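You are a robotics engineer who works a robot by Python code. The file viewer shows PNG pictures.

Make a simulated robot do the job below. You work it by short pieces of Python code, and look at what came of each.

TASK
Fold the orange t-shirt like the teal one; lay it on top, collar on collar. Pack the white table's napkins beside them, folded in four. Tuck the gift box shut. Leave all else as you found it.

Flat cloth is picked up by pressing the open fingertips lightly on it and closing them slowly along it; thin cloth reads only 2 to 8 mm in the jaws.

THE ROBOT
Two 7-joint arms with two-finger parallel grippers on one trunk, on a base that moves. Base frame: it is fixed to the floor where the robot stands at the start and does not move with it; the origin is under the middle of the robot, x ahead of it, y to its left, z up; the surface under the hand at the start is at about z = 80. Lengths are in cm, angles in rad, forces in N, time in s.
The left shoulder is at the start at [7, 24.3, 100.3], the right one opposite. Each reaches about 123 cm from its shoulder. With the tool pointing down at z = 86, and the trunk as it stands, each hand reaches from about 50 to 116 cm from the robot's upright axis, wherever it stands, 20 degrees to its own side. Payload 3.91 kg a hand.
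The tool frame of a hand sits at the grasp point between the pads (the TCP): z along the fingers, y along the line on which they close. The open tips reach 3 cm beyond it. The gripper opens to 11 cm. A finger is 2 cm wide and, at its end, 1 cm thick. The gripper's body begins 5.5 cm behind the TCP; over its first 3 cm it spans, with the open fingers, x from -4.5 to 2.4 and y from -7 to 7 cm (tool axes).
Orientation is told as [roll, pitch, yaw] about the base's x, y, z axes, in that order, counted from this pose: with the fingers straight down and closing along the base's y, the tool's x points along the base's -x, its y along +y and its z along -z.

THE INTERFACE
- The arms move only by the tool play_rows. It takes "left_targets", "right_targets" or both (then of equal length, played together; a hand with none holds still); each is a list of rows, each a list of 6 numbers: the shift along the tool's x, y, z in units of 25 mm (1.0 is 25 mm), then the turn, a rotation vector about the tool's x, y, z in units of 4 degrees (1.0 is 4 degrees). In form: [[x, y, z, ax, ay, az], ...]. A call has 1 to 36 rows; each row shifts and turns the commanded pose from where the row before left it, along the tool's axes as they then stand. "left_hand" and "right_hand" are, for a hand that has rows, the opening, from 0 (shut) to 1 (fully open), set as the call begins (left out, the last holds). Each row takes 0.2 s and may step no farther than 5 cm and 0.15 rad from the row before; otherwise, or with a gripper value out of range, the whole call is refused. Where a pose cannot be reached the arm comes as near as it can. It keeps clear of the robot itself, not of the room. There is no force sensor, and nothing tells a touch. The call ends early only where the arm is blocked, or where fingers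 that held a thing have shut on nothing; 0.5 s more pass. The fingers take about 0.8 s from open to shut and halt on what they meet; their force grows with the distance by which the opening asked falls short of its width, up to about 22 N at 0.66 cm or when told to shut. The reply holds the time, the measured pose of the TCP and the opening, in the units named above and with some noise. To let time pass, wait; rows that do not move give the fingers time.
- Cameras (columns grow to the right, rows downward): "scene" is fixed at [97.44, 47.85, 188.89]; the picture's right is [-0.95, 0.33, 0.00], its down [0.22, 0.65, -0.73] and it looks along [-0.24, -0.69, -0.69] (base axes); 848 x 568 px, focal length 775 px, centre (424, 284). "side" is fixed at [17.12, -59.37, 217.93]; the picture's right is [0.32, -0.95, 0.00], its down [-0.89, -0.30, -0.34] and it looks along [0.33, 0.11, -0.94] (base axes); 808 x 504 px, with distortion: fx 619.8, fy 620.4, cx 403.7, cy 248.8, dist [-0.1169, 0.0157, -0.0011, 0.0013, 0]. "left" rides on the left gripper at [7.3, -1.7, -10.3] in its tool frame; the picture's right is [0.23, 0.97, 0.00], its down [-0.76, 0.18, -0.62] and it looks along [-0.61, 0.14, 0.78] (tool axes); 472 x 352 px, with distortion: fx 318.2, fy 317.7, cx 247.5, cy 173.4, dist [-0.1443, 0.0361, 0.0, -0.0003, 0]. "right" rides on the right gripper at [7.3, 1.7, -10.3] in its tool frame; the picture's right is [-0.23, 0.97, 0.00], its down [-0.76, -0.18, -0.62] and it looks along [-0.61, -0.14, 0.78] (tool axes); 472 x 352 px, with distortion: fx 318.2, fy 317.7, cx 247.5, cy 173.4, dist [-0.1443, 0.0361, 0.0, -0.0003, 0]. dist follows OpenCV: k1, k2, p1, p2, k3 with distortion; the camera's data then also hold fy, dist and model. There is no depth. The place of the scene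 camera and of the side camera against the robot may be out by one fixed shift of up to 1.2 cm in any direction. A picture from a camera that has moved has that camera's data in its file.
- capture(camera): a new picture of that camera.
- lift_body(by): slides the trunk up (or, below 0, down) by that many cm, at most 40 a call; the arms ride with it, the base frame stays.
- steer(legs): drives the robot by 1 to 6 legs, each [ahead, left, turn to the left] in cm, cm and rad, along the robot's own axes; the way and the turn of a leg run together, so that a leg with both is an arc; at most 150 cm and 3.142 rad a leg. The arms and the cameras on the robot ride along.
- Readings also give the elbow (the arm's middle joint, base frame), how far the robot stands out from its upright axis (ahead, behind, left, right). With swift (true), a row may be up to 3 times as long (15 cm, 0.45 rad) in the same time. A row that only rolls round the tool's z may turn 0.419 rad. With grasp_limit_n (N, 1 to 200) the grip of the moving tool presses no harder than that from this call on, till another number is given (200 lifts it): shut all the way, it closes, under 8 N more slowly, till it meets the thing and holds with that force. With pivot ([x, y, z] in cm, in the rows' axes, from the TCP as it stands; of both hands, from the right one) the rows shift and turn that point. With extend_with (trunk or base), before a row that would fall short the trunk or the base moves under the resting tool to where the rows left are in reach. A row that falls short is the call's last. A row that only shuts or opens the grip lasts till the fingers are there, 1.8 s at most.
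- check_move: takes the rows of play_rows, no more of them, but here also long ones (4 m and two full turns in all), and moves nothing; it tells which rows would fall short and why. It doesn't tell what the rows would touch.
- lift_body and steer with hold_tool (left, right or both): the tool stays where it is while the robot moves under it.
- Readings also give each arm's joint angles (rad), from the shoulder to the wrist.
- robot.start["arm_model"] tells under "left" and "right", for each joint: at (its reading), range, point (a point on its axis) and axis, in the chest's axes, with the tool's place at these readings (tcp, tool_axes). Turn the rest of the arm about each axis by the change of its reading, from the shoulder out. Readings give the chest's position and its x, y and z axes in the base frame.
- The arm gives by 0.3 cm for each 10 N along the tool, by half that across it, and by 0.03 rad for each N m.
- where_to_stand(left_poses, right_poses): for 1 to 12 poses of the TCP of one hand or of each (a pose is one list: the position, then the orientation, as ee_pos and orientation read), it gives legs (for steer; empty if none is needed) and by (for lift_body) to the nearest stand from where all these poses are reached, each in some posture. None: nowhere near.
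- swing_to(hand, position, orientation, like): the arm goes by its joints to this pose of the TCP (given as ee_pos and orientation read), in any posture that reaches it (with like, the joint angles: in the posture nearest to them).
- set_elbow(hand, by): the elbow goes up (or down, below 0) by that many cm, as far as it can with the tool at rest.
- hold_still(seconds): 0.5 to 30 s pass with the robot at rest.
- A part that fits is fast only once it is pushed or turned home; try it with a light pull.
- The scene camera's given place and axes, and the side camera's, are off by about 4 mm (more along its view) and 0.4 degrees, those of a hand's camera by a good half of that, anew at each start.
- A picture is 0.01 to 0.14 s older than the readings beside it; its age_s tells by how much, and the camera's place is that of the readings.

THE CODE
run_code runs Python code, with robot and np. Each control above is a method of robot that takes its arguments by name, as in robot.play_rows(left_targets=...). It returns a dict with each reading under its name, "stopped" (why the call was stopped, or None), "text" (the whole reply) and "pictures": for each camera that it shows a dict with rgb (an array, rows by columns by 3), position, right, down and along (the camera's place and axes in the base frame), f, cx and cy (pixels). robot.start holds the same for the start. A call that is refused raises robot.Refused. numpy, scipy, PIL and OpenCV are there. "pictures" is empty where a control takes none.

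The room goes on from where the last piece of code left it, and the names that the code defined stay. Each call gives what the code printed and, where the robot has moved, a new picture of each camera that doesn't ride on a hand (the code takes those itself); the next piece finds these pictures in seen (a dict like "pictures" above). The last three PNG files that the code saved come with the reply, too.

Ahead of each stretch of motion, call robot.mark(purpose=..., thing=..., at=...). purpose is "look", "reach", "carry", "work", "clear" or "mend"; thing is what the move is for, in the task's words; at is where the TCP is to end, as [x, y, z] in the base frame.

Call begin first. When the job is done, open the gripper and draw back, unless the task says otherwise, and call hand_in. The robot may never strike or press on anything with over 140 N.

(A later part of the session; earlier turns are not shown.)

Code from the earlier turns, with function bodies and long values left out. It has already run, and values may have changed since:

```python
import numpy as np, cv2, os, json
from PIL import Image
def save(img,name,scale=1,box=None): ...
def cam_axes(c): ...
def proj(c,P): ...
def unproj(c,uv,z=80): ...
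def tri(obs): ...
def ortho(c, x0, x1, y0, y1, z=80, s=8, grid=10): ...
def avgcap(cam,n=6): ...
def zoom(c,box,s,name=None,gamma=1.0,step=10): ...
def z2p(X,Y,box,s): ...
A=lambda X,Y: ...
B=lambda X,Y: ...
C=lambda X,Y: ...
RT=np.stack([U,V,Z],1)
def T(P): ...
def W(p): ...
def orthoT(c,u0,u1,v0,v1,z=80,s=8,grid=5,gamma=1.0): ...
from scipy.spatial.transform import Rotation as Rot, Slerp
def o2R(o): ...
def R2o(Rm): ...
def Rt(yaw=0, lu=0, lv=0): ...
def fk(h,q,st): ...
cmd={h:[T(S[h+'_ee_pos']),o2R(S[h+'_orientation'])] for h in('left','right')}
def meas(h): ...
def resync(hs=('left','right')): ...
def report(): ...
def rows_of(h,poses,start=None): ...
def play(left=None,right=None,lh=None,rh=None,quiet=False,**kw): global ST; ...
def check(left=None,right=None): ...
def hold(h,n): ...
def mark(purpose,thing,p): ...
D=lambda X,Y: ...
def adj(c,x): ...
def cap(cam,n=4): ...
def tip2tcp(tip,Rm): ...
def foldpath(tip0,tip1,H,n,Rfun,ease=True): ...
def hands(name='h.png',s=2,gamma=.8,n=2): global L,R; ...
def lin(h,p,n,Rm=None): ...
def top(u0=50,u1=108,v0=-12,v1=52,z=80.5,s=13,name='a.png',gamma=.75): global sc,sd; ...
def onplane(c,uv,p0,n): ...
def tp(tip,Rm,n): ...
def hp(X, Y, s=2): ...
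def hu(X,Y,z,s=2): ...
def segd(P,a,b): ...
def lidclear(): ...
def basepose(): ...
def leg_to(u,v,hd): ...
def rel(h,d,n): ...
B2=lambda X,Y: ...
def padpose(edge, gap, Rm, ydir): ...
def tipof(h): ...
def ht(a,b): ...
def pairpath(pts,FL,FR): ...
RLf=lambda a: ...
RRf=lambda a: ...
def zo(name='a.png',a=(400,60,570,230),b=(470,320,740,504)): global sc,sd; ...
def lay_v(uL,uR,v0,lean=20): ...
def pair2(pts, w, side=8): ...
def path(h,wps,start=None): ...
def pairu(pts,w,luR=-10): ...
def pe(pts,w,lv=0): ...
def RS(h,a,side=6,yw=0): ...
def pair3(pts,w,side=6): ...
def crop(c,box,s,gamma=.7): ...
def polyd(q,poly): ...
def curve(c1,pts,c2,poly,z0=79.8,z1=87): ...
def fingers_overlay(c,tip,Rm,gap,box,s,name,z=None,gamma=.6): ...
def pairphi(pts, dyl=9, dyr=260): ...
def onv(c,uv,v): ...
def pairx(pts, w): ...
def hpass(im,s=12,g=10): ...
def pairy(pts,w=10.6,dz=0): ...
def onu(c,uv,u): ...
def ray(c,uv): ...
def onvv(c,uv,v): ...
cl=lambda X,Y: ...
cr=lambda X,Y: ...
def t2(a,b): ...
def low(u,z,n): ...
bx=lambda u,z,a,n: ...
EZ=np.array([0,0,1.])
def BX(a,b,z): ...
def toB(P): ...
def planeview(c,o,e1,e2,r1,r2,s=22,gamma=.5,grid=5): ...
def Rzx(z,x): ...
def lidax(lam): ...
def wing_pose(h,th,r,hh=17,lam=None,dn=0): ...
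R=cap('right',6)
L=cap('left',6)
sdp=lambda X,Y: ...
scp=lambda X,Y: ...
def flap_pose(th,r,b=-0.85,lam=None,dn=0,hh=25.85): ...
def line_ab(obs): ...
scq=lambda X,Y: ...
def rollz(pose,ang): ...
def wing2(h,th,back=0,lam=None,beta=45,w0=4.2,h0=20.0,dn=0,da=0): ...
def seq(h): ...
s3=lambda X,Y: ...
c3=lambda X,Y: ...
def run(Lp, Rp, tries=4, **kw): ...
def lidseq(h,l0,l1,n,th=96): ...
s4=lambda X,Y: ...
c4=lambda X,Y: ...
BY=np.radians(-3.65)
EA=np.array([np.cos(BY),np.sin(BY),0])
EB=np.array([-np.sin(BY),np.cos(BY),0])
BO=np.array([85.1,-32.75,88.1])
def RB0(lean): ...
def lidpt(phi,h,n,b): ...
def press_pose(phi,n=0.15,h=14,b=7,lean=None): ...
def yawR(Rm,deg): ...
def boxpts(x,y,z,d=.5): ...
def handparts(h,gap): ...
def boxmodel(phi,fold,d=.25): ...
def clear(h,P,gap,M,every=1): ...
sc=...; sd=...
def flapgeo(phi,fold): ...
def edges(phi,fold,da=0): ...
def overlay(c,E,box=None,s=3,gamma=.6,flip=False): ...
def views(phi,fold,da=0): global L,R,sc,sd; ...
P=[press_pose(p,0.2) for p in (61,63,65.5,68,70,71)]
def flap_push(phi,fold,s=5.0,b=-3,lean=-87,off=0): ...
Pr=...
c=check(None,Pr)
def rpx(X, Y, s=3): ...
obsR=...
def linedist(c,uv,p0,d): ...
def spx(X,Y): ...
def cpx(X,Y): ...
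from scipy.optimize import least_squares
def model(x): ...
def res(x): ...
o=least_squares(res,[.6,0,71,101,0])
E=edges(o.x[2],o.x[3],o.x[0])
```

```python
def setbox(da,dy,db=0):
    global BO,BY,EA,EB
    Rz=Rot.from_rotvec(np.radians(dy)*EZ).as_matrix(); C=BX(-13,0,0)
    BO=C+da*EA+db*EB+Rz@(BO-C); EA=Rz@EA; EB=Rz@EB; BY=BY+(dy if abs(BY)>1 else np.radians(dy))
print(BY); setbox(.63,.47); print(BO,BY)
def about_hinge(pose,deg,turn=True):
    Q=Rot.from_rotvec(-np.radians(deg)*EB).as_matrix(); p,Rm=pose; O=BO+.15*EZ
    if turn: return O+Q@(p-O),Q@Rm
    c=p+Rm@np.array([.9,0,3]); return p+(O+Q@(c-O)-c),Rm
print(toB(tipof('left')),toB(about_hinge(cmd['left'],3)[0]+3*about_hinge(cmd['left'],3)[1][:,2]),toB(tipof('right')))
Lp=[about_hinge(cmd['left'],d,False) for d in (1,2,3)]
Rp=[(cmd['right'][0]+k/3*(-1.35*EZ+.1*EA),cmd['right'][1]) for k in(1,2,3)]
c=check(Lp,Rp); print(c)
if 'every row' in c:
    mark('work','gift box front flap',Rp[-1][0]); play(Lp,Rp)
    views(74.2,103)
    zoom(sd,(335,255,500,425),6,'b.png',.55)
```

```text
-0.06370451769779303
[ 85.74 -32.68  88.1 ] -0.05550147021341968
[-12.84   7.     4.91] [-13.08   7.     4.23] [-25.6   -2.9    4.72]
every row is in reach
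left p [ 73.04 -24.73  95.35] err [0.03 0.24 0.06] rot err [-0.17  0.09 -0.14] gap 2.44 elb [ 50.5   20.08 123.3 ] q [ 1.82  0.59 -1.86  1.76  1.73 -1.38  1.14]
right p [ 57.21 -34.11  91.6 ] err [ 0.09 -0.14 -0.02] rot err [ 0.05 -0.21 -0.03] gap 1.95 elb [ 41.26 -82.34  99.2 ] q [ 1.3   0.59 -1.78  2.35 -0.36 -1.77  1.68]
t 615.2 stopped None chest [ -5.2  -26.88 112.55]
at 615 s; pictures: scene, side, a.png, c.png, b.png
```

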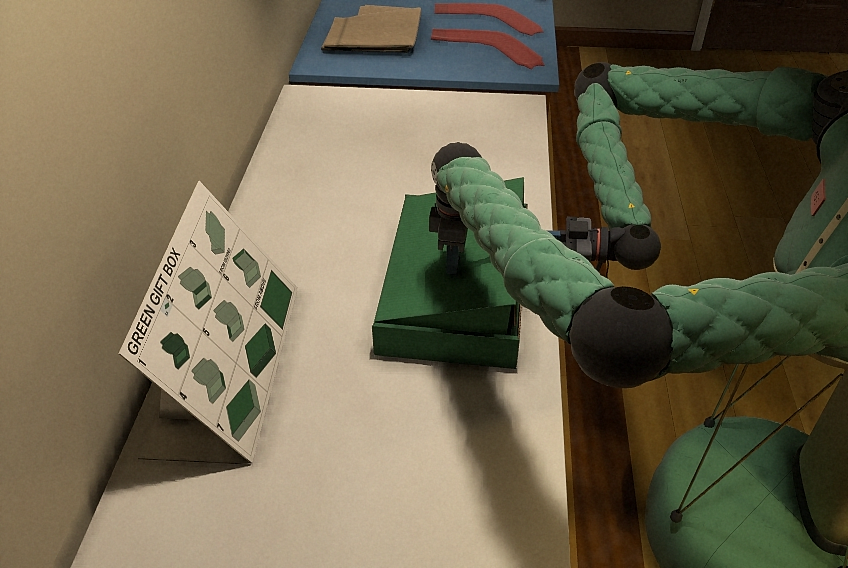

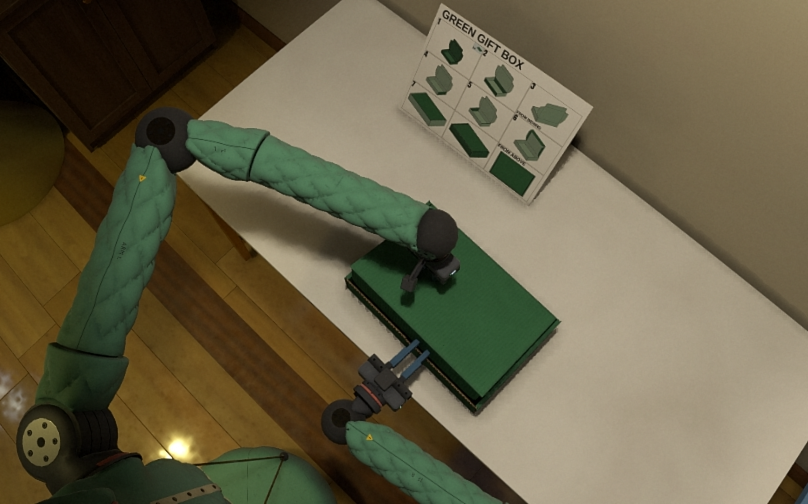

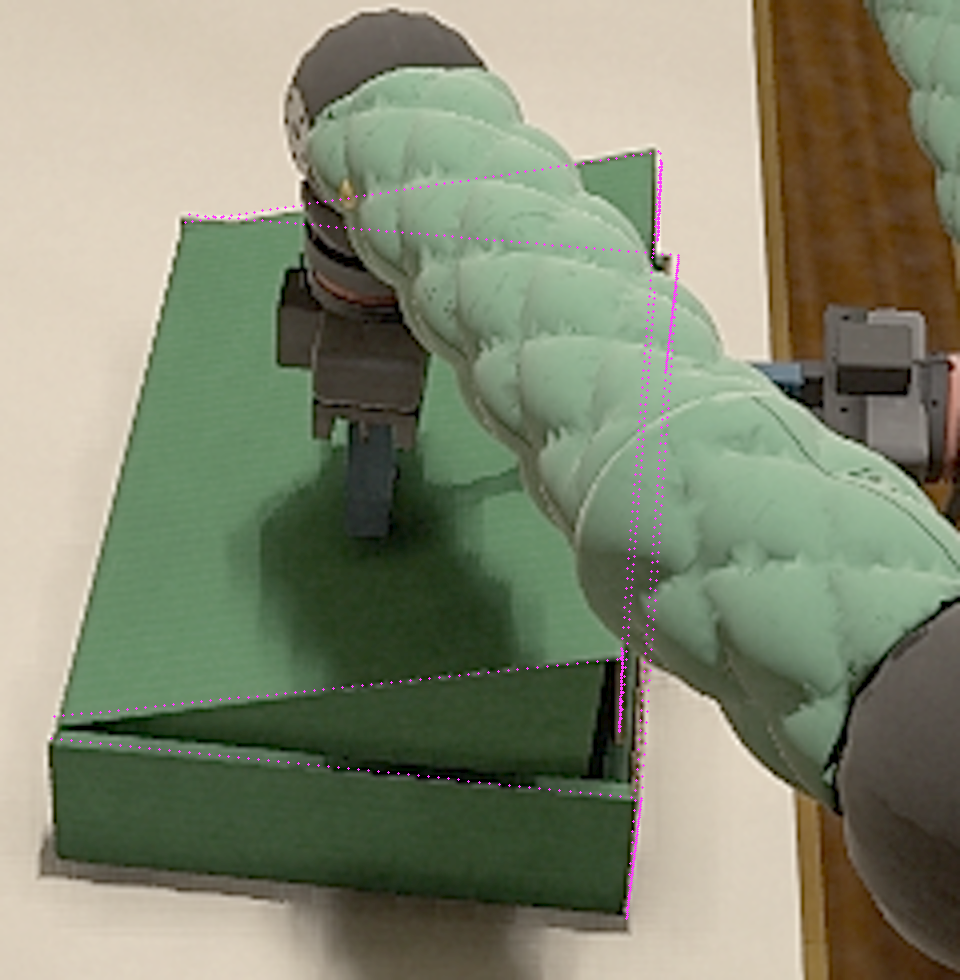

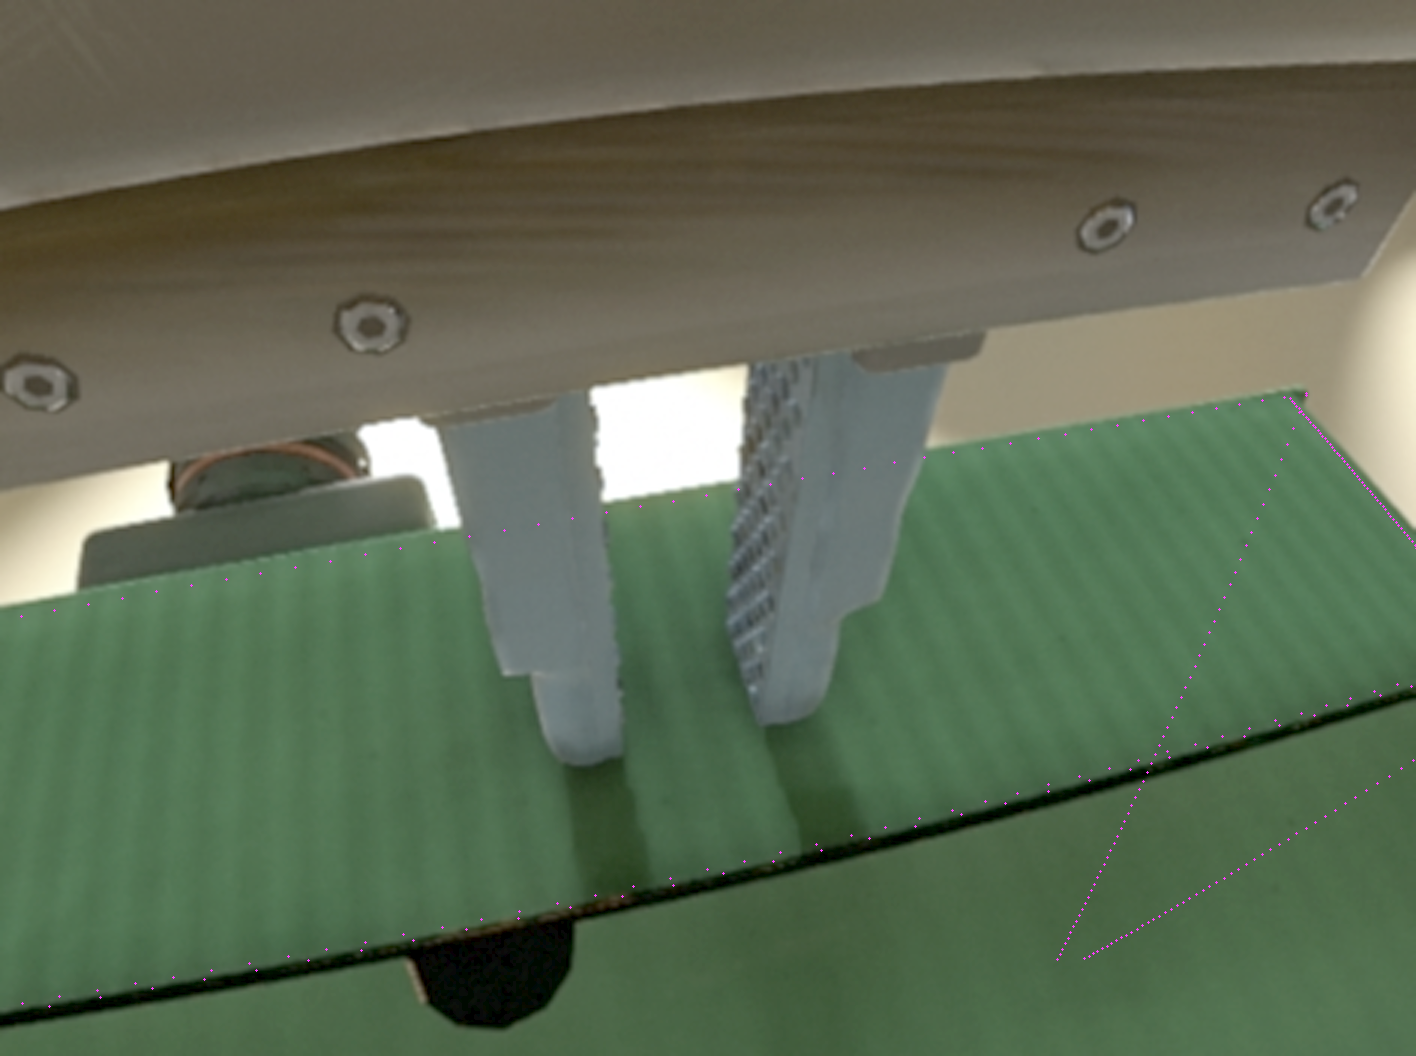

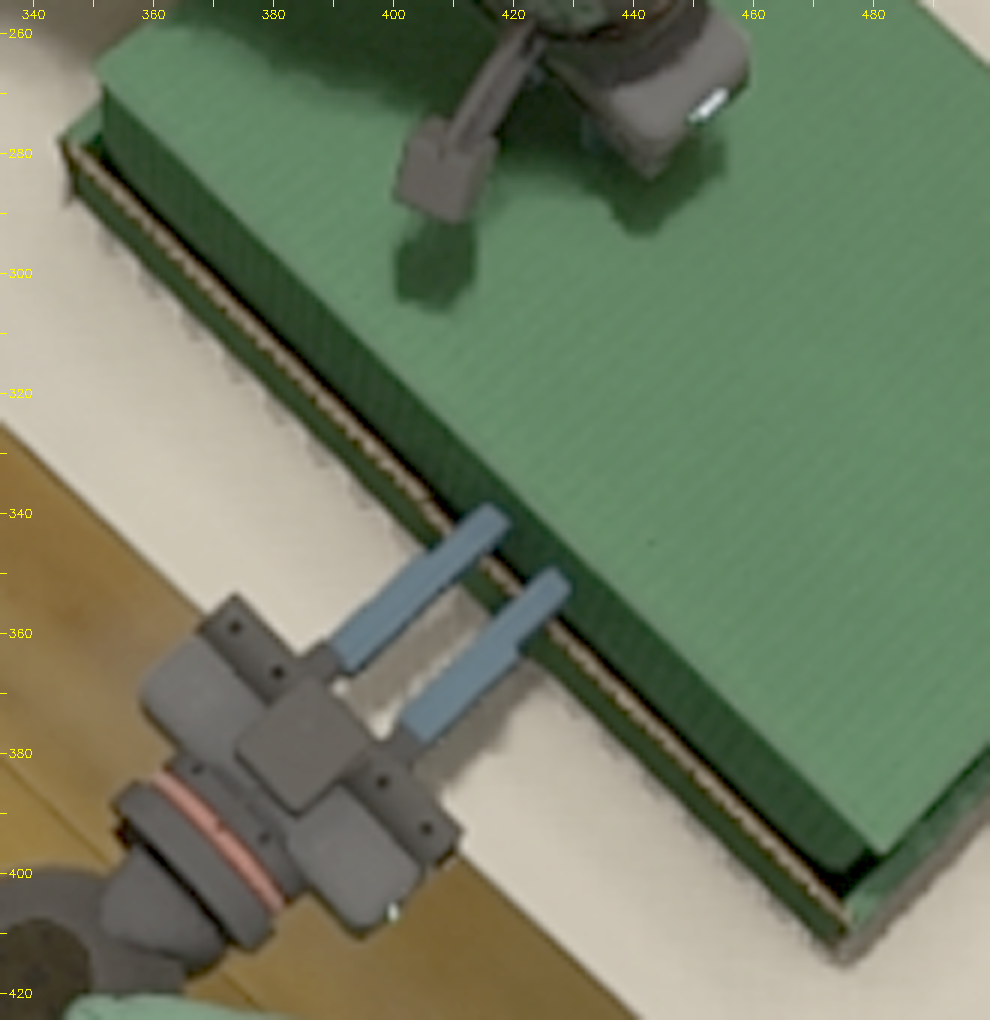

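```python
Lp=[about_hinge(cmd['left'],d,False) for d in (1.1,2.2,3.3,4.5,5.7,6.5)]
Rp=[(cmd['right'][0]+z*EZ+a*EA,cmd['right'][1]) for z,a in((-.45,0),(-.9,0),(-1.3,0),(-1.35,-.1),(-1.35,-.6),(-1.0,-2.0))]
c=check(Lp,Rp); print(c)
if 'every row' in c:
    mark('work','gift box front flap',Rp[-1][0]); play(Lp,Rp)
    views(80.7,95)
    zoom(sd,(335,215,570,425),4,'b.png',.55)
```

```text
every row is in reach
left p [ 72.69 -24.74  93.79] err [0.04 0.2  0.11] rot err [-0.17  0.09 -0.14] gap 2.44 elb [ 50.59  20.12 122.5 ] q [ 1.81  0.59 -1.86  1.76  1.71 -1.37  1.15]
right p [ 55.31 -33.9   90.56] err [ 0.19 -0.04 -0.06] rot err [ 0.02 -0.21 -0.08] gap 1.95 elb [ 41.32 -81.98  98.4 ] q [ 1.28  0.58 -1.81  2.37 -0.39 -1.81  1.68]
t 616.8 stopped None chest [ -5.21 -26.86 112.46]
at 617 s; pictures: scene, side, a.png, c.png, b.png
```

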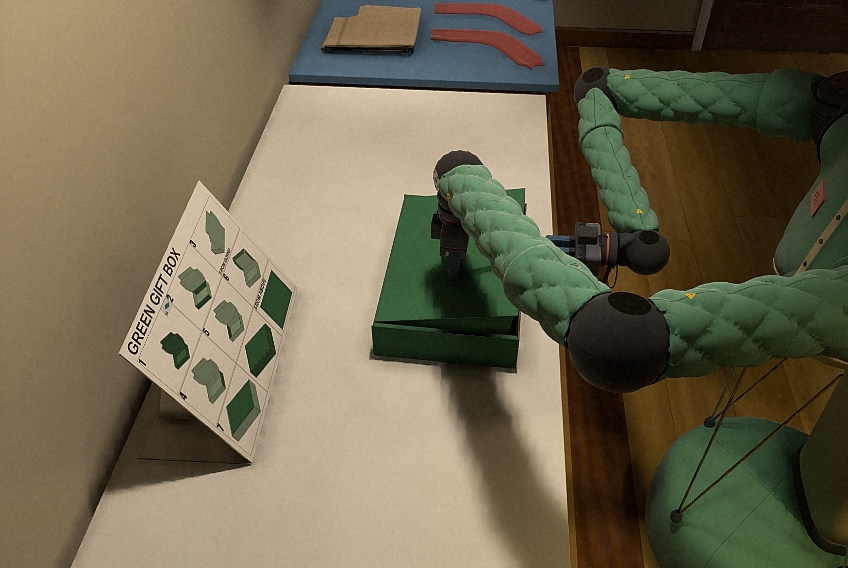

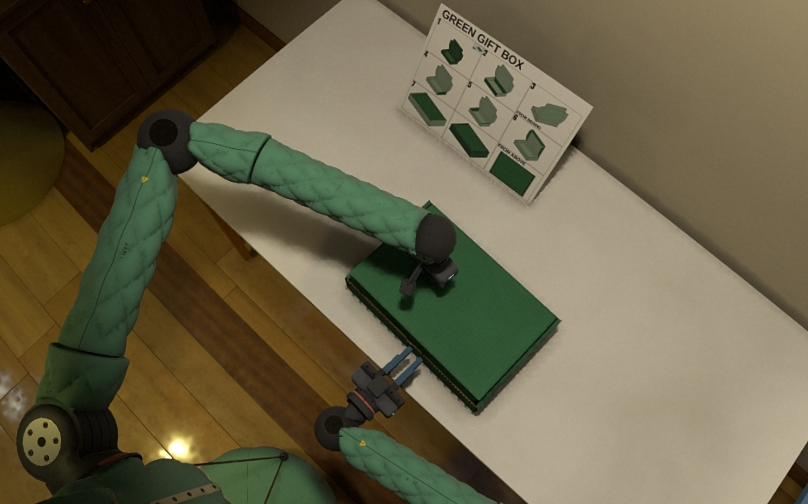

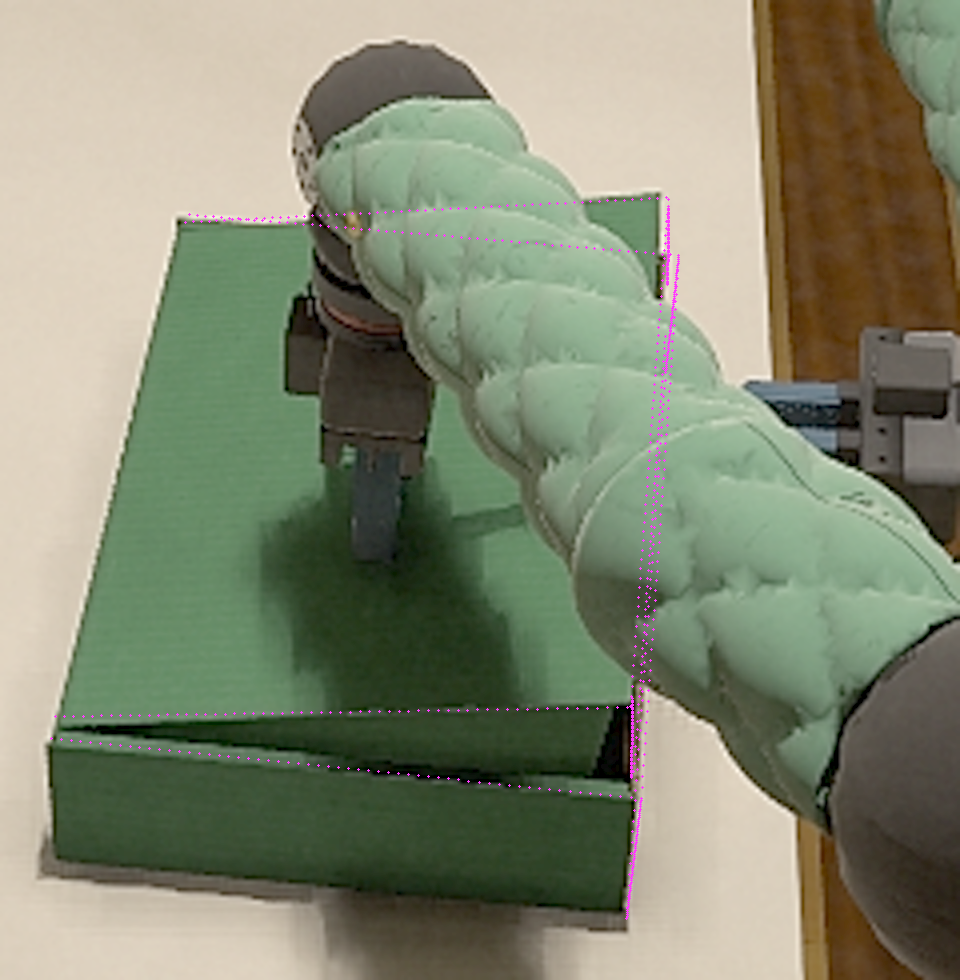

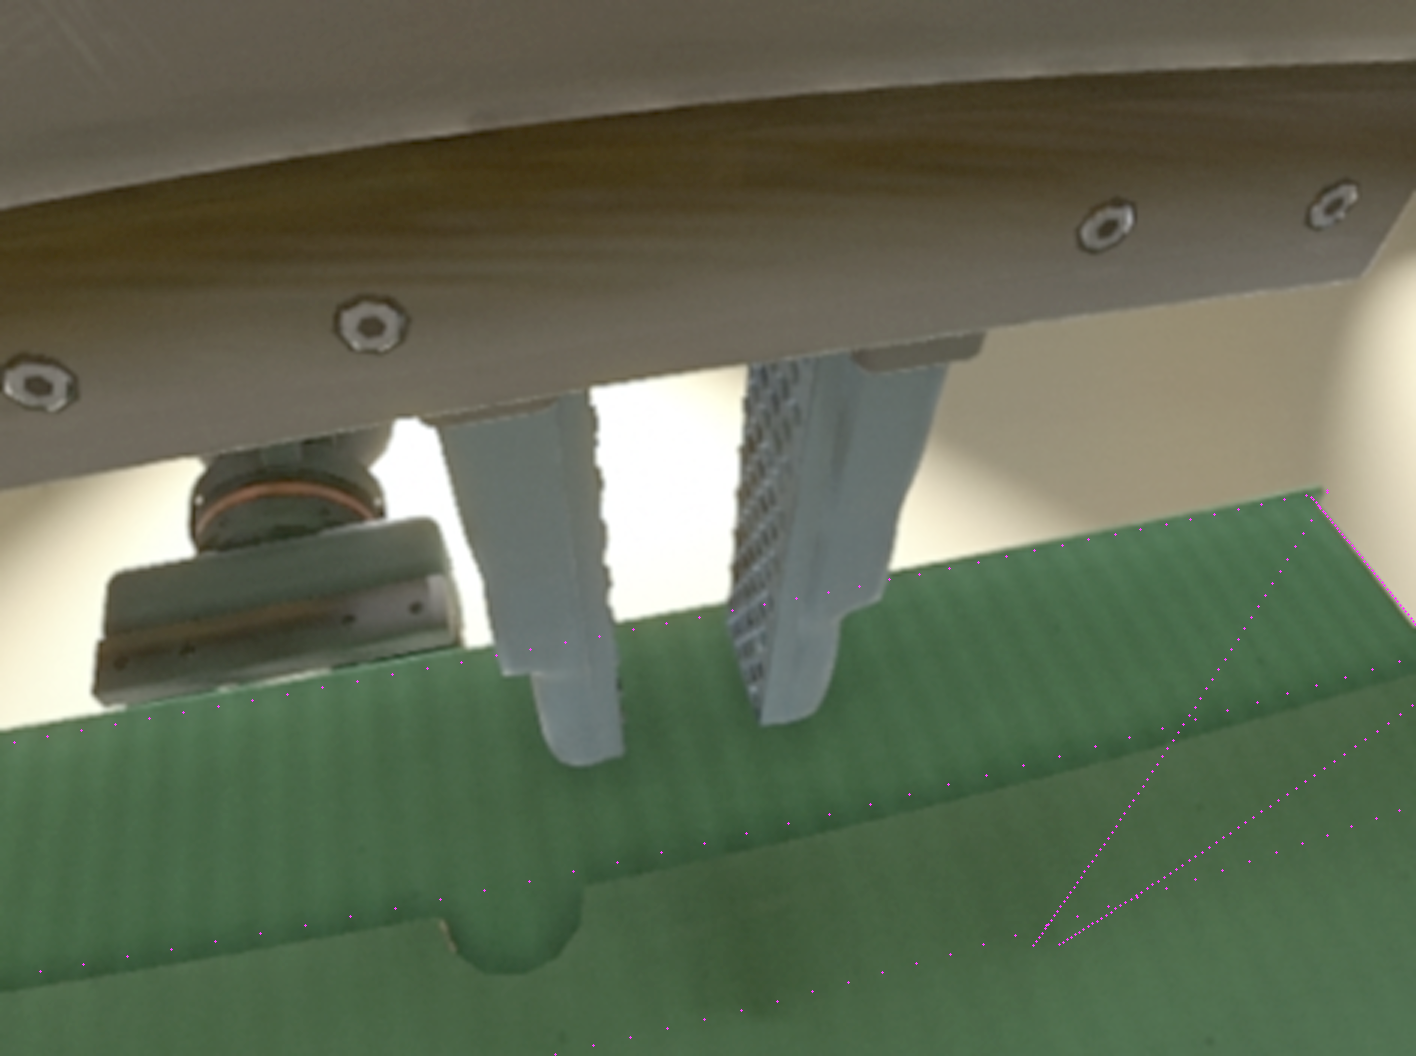

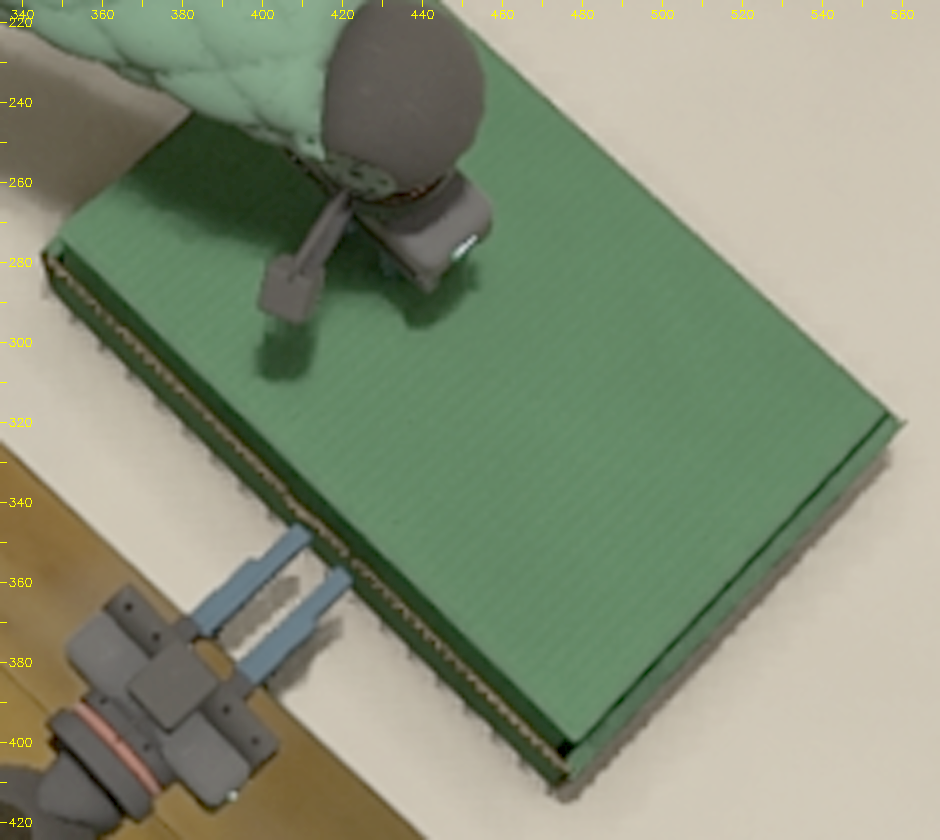

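```python
Lp=[about_hinge(cmd['left'],d,False) for d in (1.5,3.5,5.5,7.2,8.5,9.3)]
print(toB(Lp[-1][0]+3*Lp[-1][1][:,2]))
c=check(Lp,None); print(c)
if 'every row' in c:
    mark('work','gift box lid',Lp[-1][0]); play(Lp,None)
    views(90,90,.2)
    zoom(sd,(335,195,570,425),4,'b.png',.55)
```

```text
[-13.64   7.     0.23]
every row is in reach
left p [ 72.44 -24.75  91.51] err [-0.01  0.19  0.18] rot err [-0.09  0.32 -0.14] gap 2.44 elb [ 50.9   19.92 121.69] q [ 1.79  0.59 -1.89  1.77  1.7  -1.34  1.16]
right p [ 55.36 -33.92  90.55] err [ 0.24 -0.06 -0.07] rot err [ 0.04 -0.21 -0.08] gap 1.95 elb [ 41.32 -81.98  98.4 ] q [ 1.28  0.58 -1.81  2.37 -0.39 -1.81  1.68]
t 618.3 stopped None chest [ -5.22 -26.87 112.47]
at 618 s; pictures: scene, side, a.png, c.png, b.png
```

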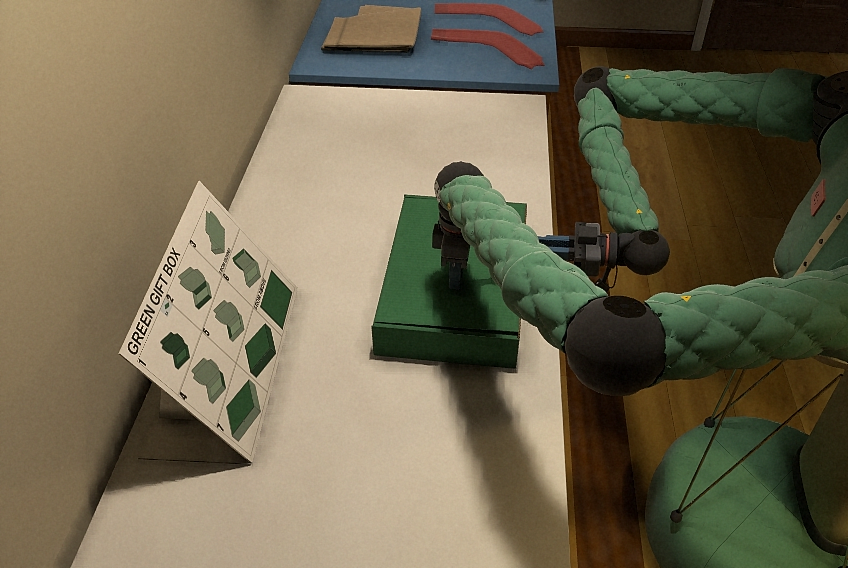

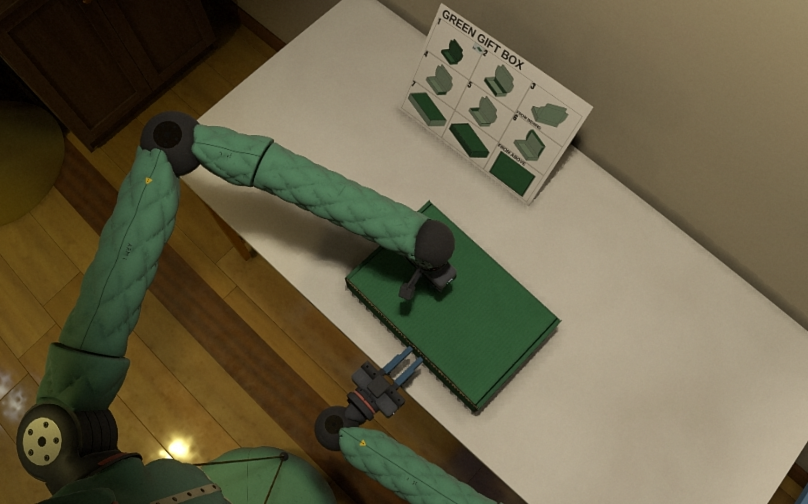

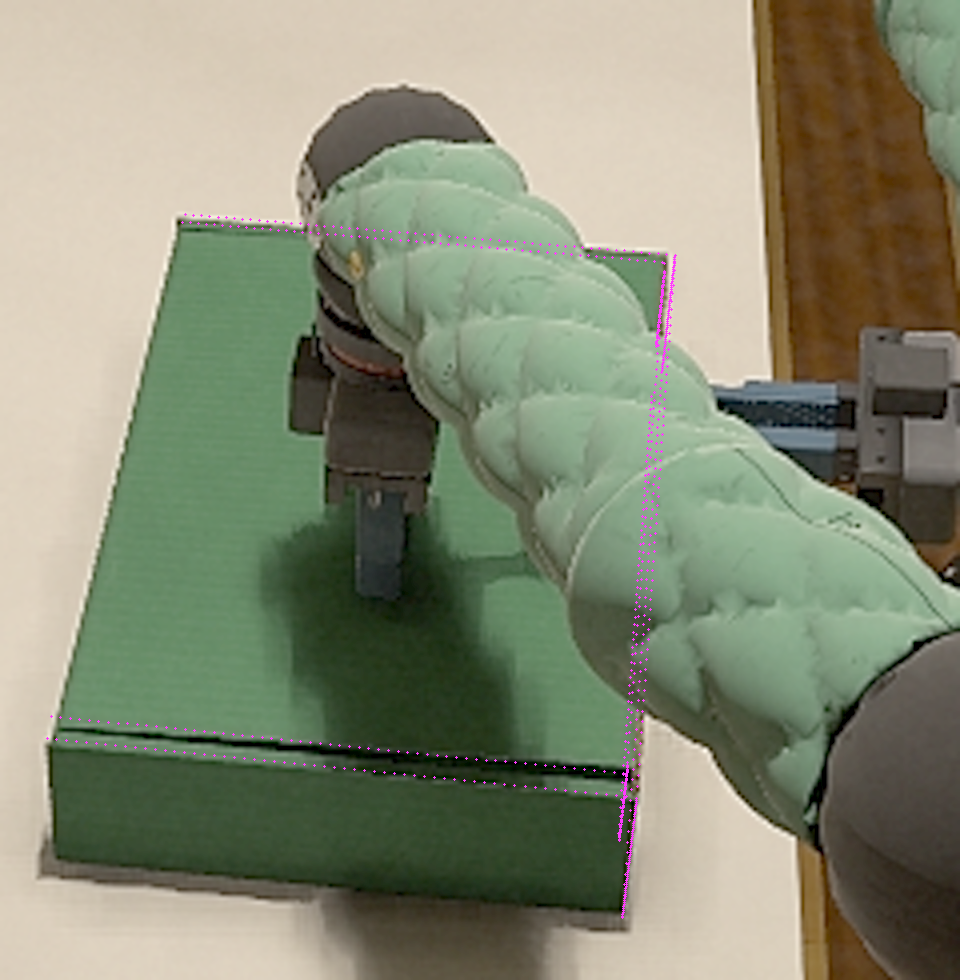

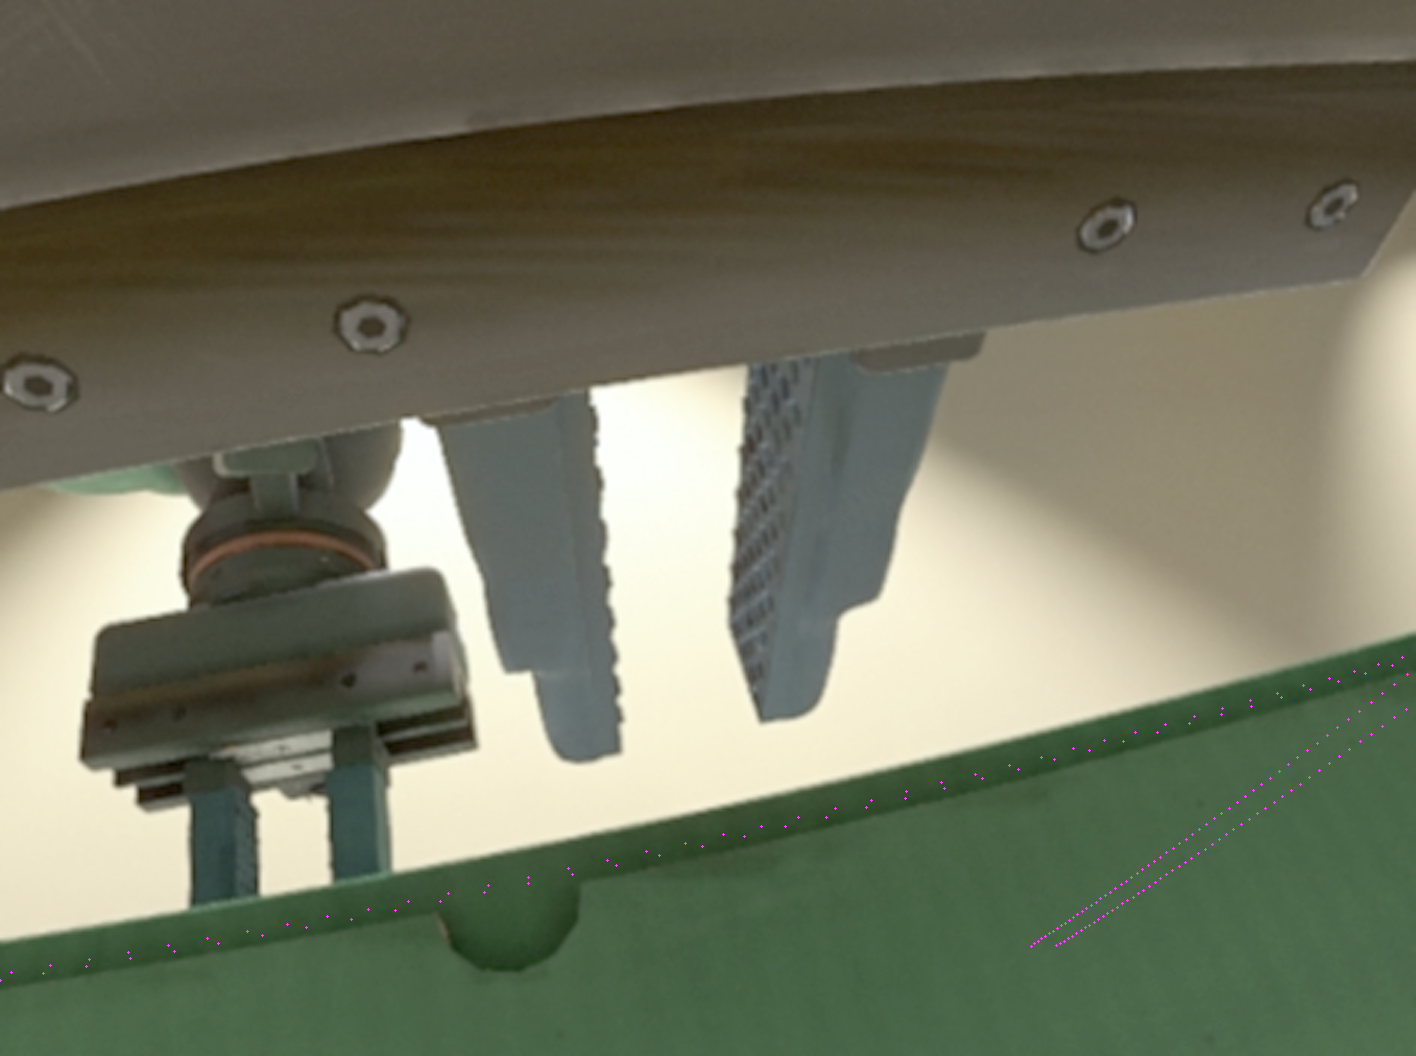

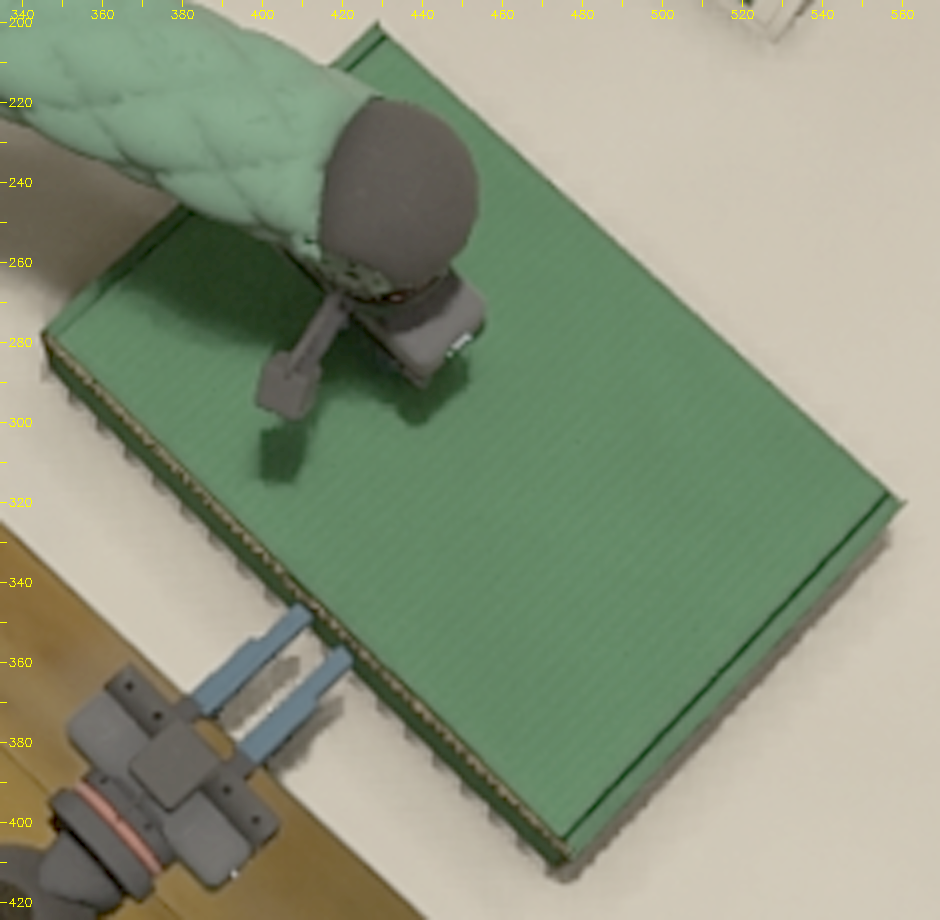

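```python
for nm,a,pts in(('lid edge',-25.85,[(0,941),(400,872),(800,786),(1200,690),(1410,634)]),('rim',-26.3,[(0,991),(400,922),(800,838),(1200,729),(1410,675)])):
    print(nm,[toB(onplane(R,rpx(*q),BX(a,0,0),EA))[1:].round(2) for q in pts])
im=planeview(R,BX(-26.2,0,0),EB,EZ,(12,-18),(4,-5),s=45,gamma=.5,grid=1)
Image.fromarray(im).save('a.png')
print(toB(meas('left')[0]+3*meas('left')[1][:,2]))
```

```text
lid edge [array([8.12, 0.76]), array([1.65, 0.73]), array([-4.91,  0.75]), array([-12.69,   0.69]), array([-17.88,   0.65])]
rim [array([ 7.75, -0.15]), array([ 1.64, -0.18]), array([-4.55, -0.22]), array([-11.94,  -0.14]), array([-16.76,  -0.27])]
[-13.68   7.18   0.41]
at 618 s; pictures: a.png
```

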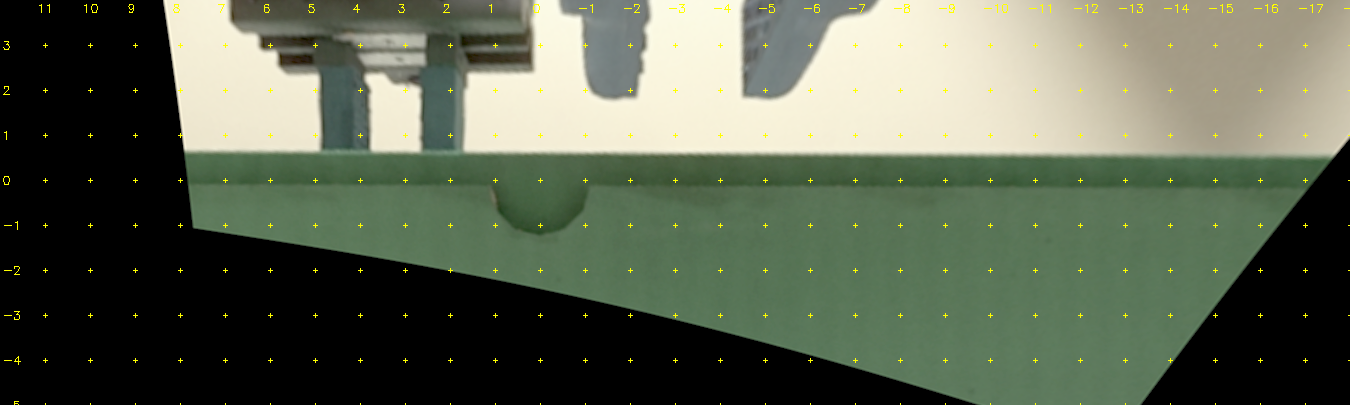

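```python
Lp=[(cmd['left'][0]-z*EZ,cmd['left'][1]) for z in (.2,.4,.5,.5)]
mark('work','gift box lid',Lp[-1][0]); play(Lp,None)
def edgeview(name='c.png'):
    global R
    R=cap('right',3)
    im=planeview(R,BX(-26.2,0,0),EB,EZ,(9,-18),(4,-4),s=45,gamma=.5,grid=1); Image.fromarray(im).save(name)
edgeview()
sc=cap('scene'); sd=cap('side')
zoom(sc,(360,180,560,385),5,'a.png',.55); zoom(sd,(335,195,570,425),4,'b.png',.55)
print(toB(meas('left')[0]+3*meas('left')[1][:,2]))
```

```text
left p [ 72.42 -24.75  90.93] err [-0.03  0.18  0.1 ] rot err [-0.1   0.2  -0.14] gap 2.44 elb [ 50.9   19.92 121.4 ] q [ 1.78  0.59 -1.89  1.77  1.69 -1.33  1.16]
right p [ 55.36 -33.92  90.55] err [ 0.24 -0.06 -0.07] rot err [ 0.04 -0.21 -0.08] gap 1.95 elb [ 41.32 -81.98  98.4 ] q [ 1.28  0.58 -1.81  2.37 -0.39 -1.81  1.68]
t 619.4 stopped None chest [ -5.21 -26.87 112.47]
[-13.69   7.17  -0.17]
at 619 s; pictures: scene, side, c.png, a.png, b.png
```

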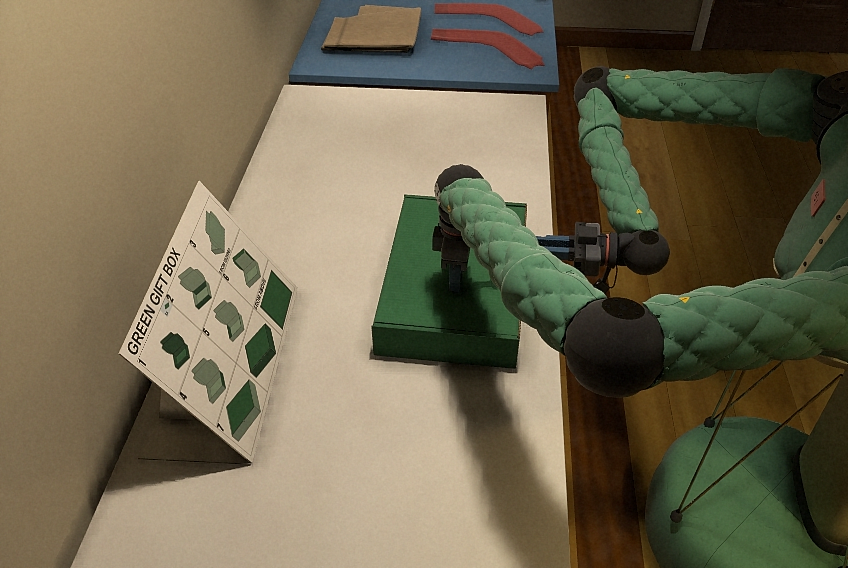

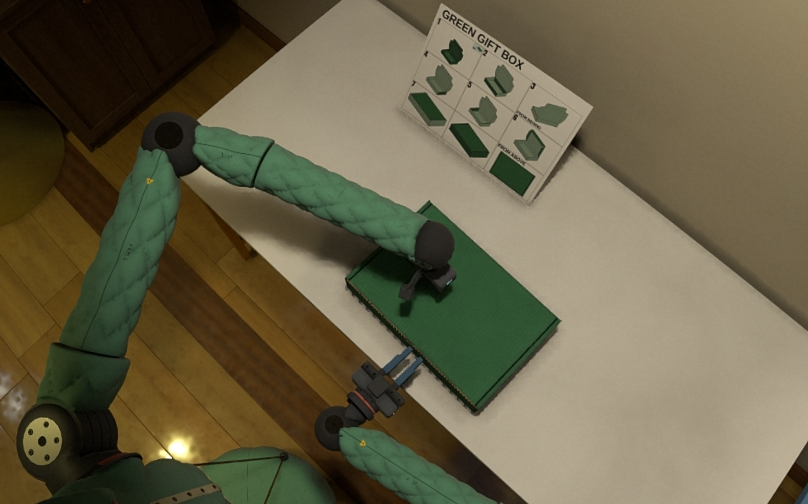

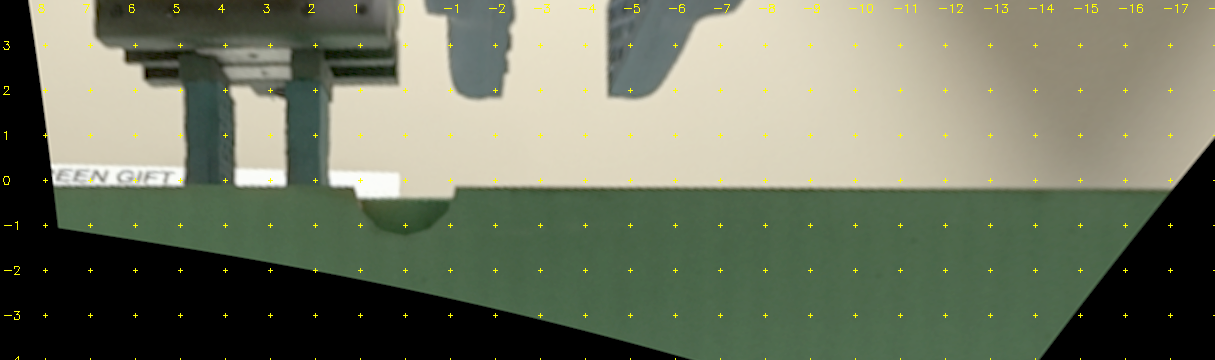

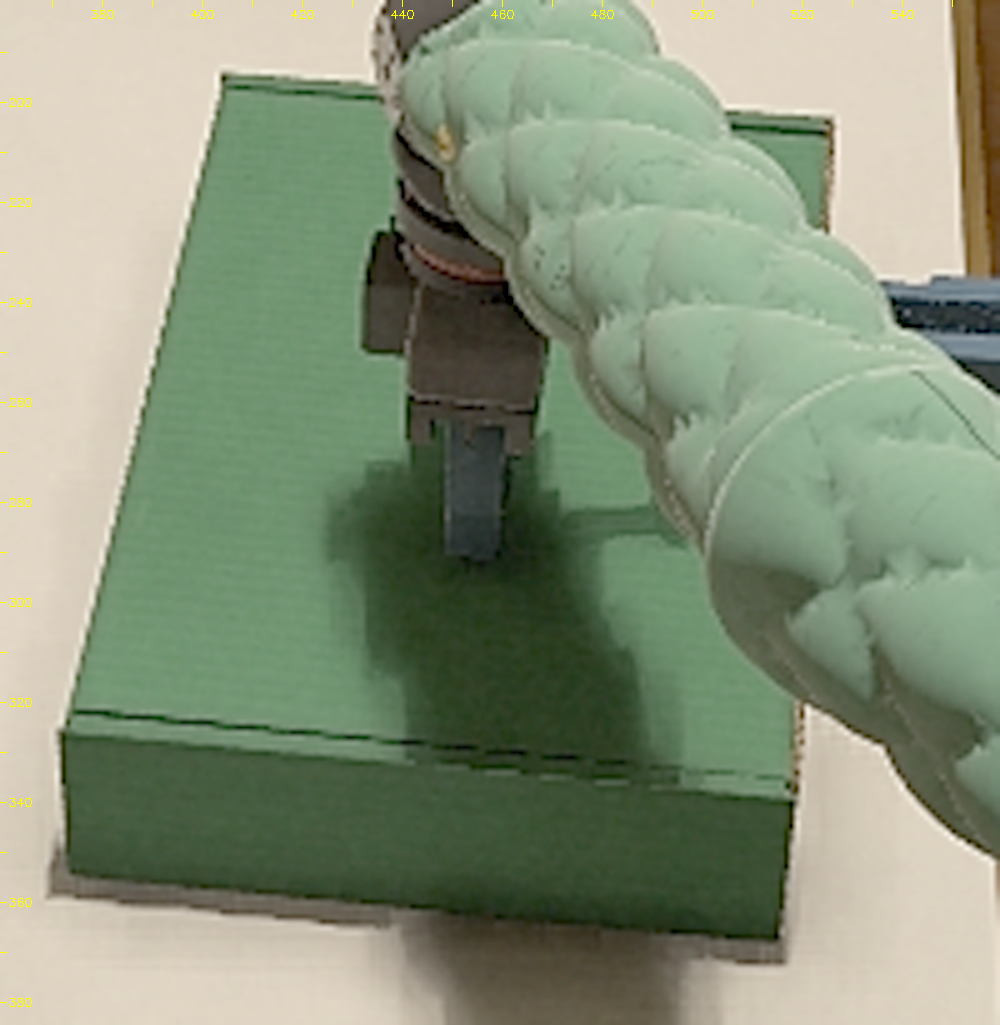

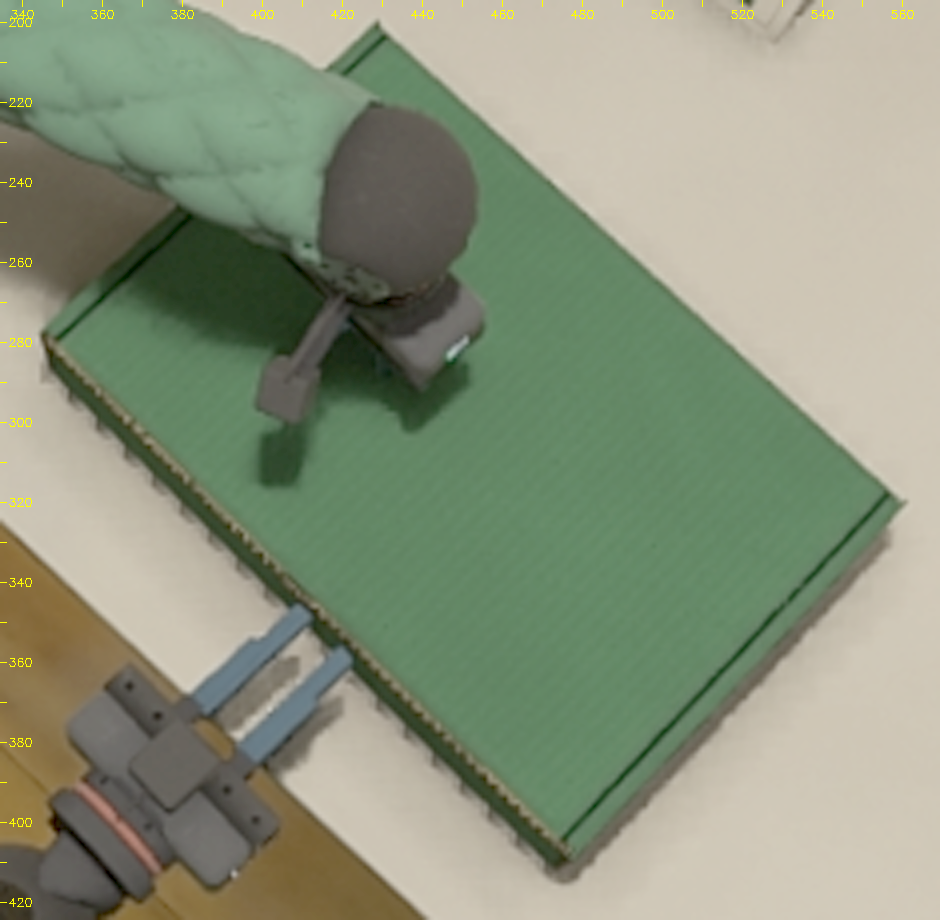

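```python
Lp=[(cmd['left'][0]+z*EZ,cmd['left'][1]) for z in (.4,1.0,1.8,2.5)]
mark('clear','gift box lid',Lp[-1][0]); play(Lp,None)
robot.hold_still(seconds=2)
edgeview()
sc=cap('scene'); sd=cap('side')
zoom(sc,(360,180,560,385),5,'a.png',.55); zoom(sd,(335,195,570,425),4,'b.png',.55)
```

```text
left p [ 72.39 -24.9   93.27] err [-0.06  0.03 -0.06] rot err [-0.17  0.09 -0.14] gap 2.48 elb [ 50.72  20.07 122.3 ] q [ 1.8   0.59 -1.87  1.77  1.71 -1.36  1.16]
right p [ 55.37 -33.93  90.55] err [ 0.24 -0.07 -0.07] rot err [ 0.05 -0.21 -0.03] gap 1.95 elb [ 41.32 -81.98  98.4 ] q [ 1.28  0.58 -1.81  2.37 -0.39 -1.81  1.68]
t 621.3 stopped None chest [ -5.16 -26.88 112.46]
at 623 s; pictures: scene, side, c.png, a.png, b.png
```

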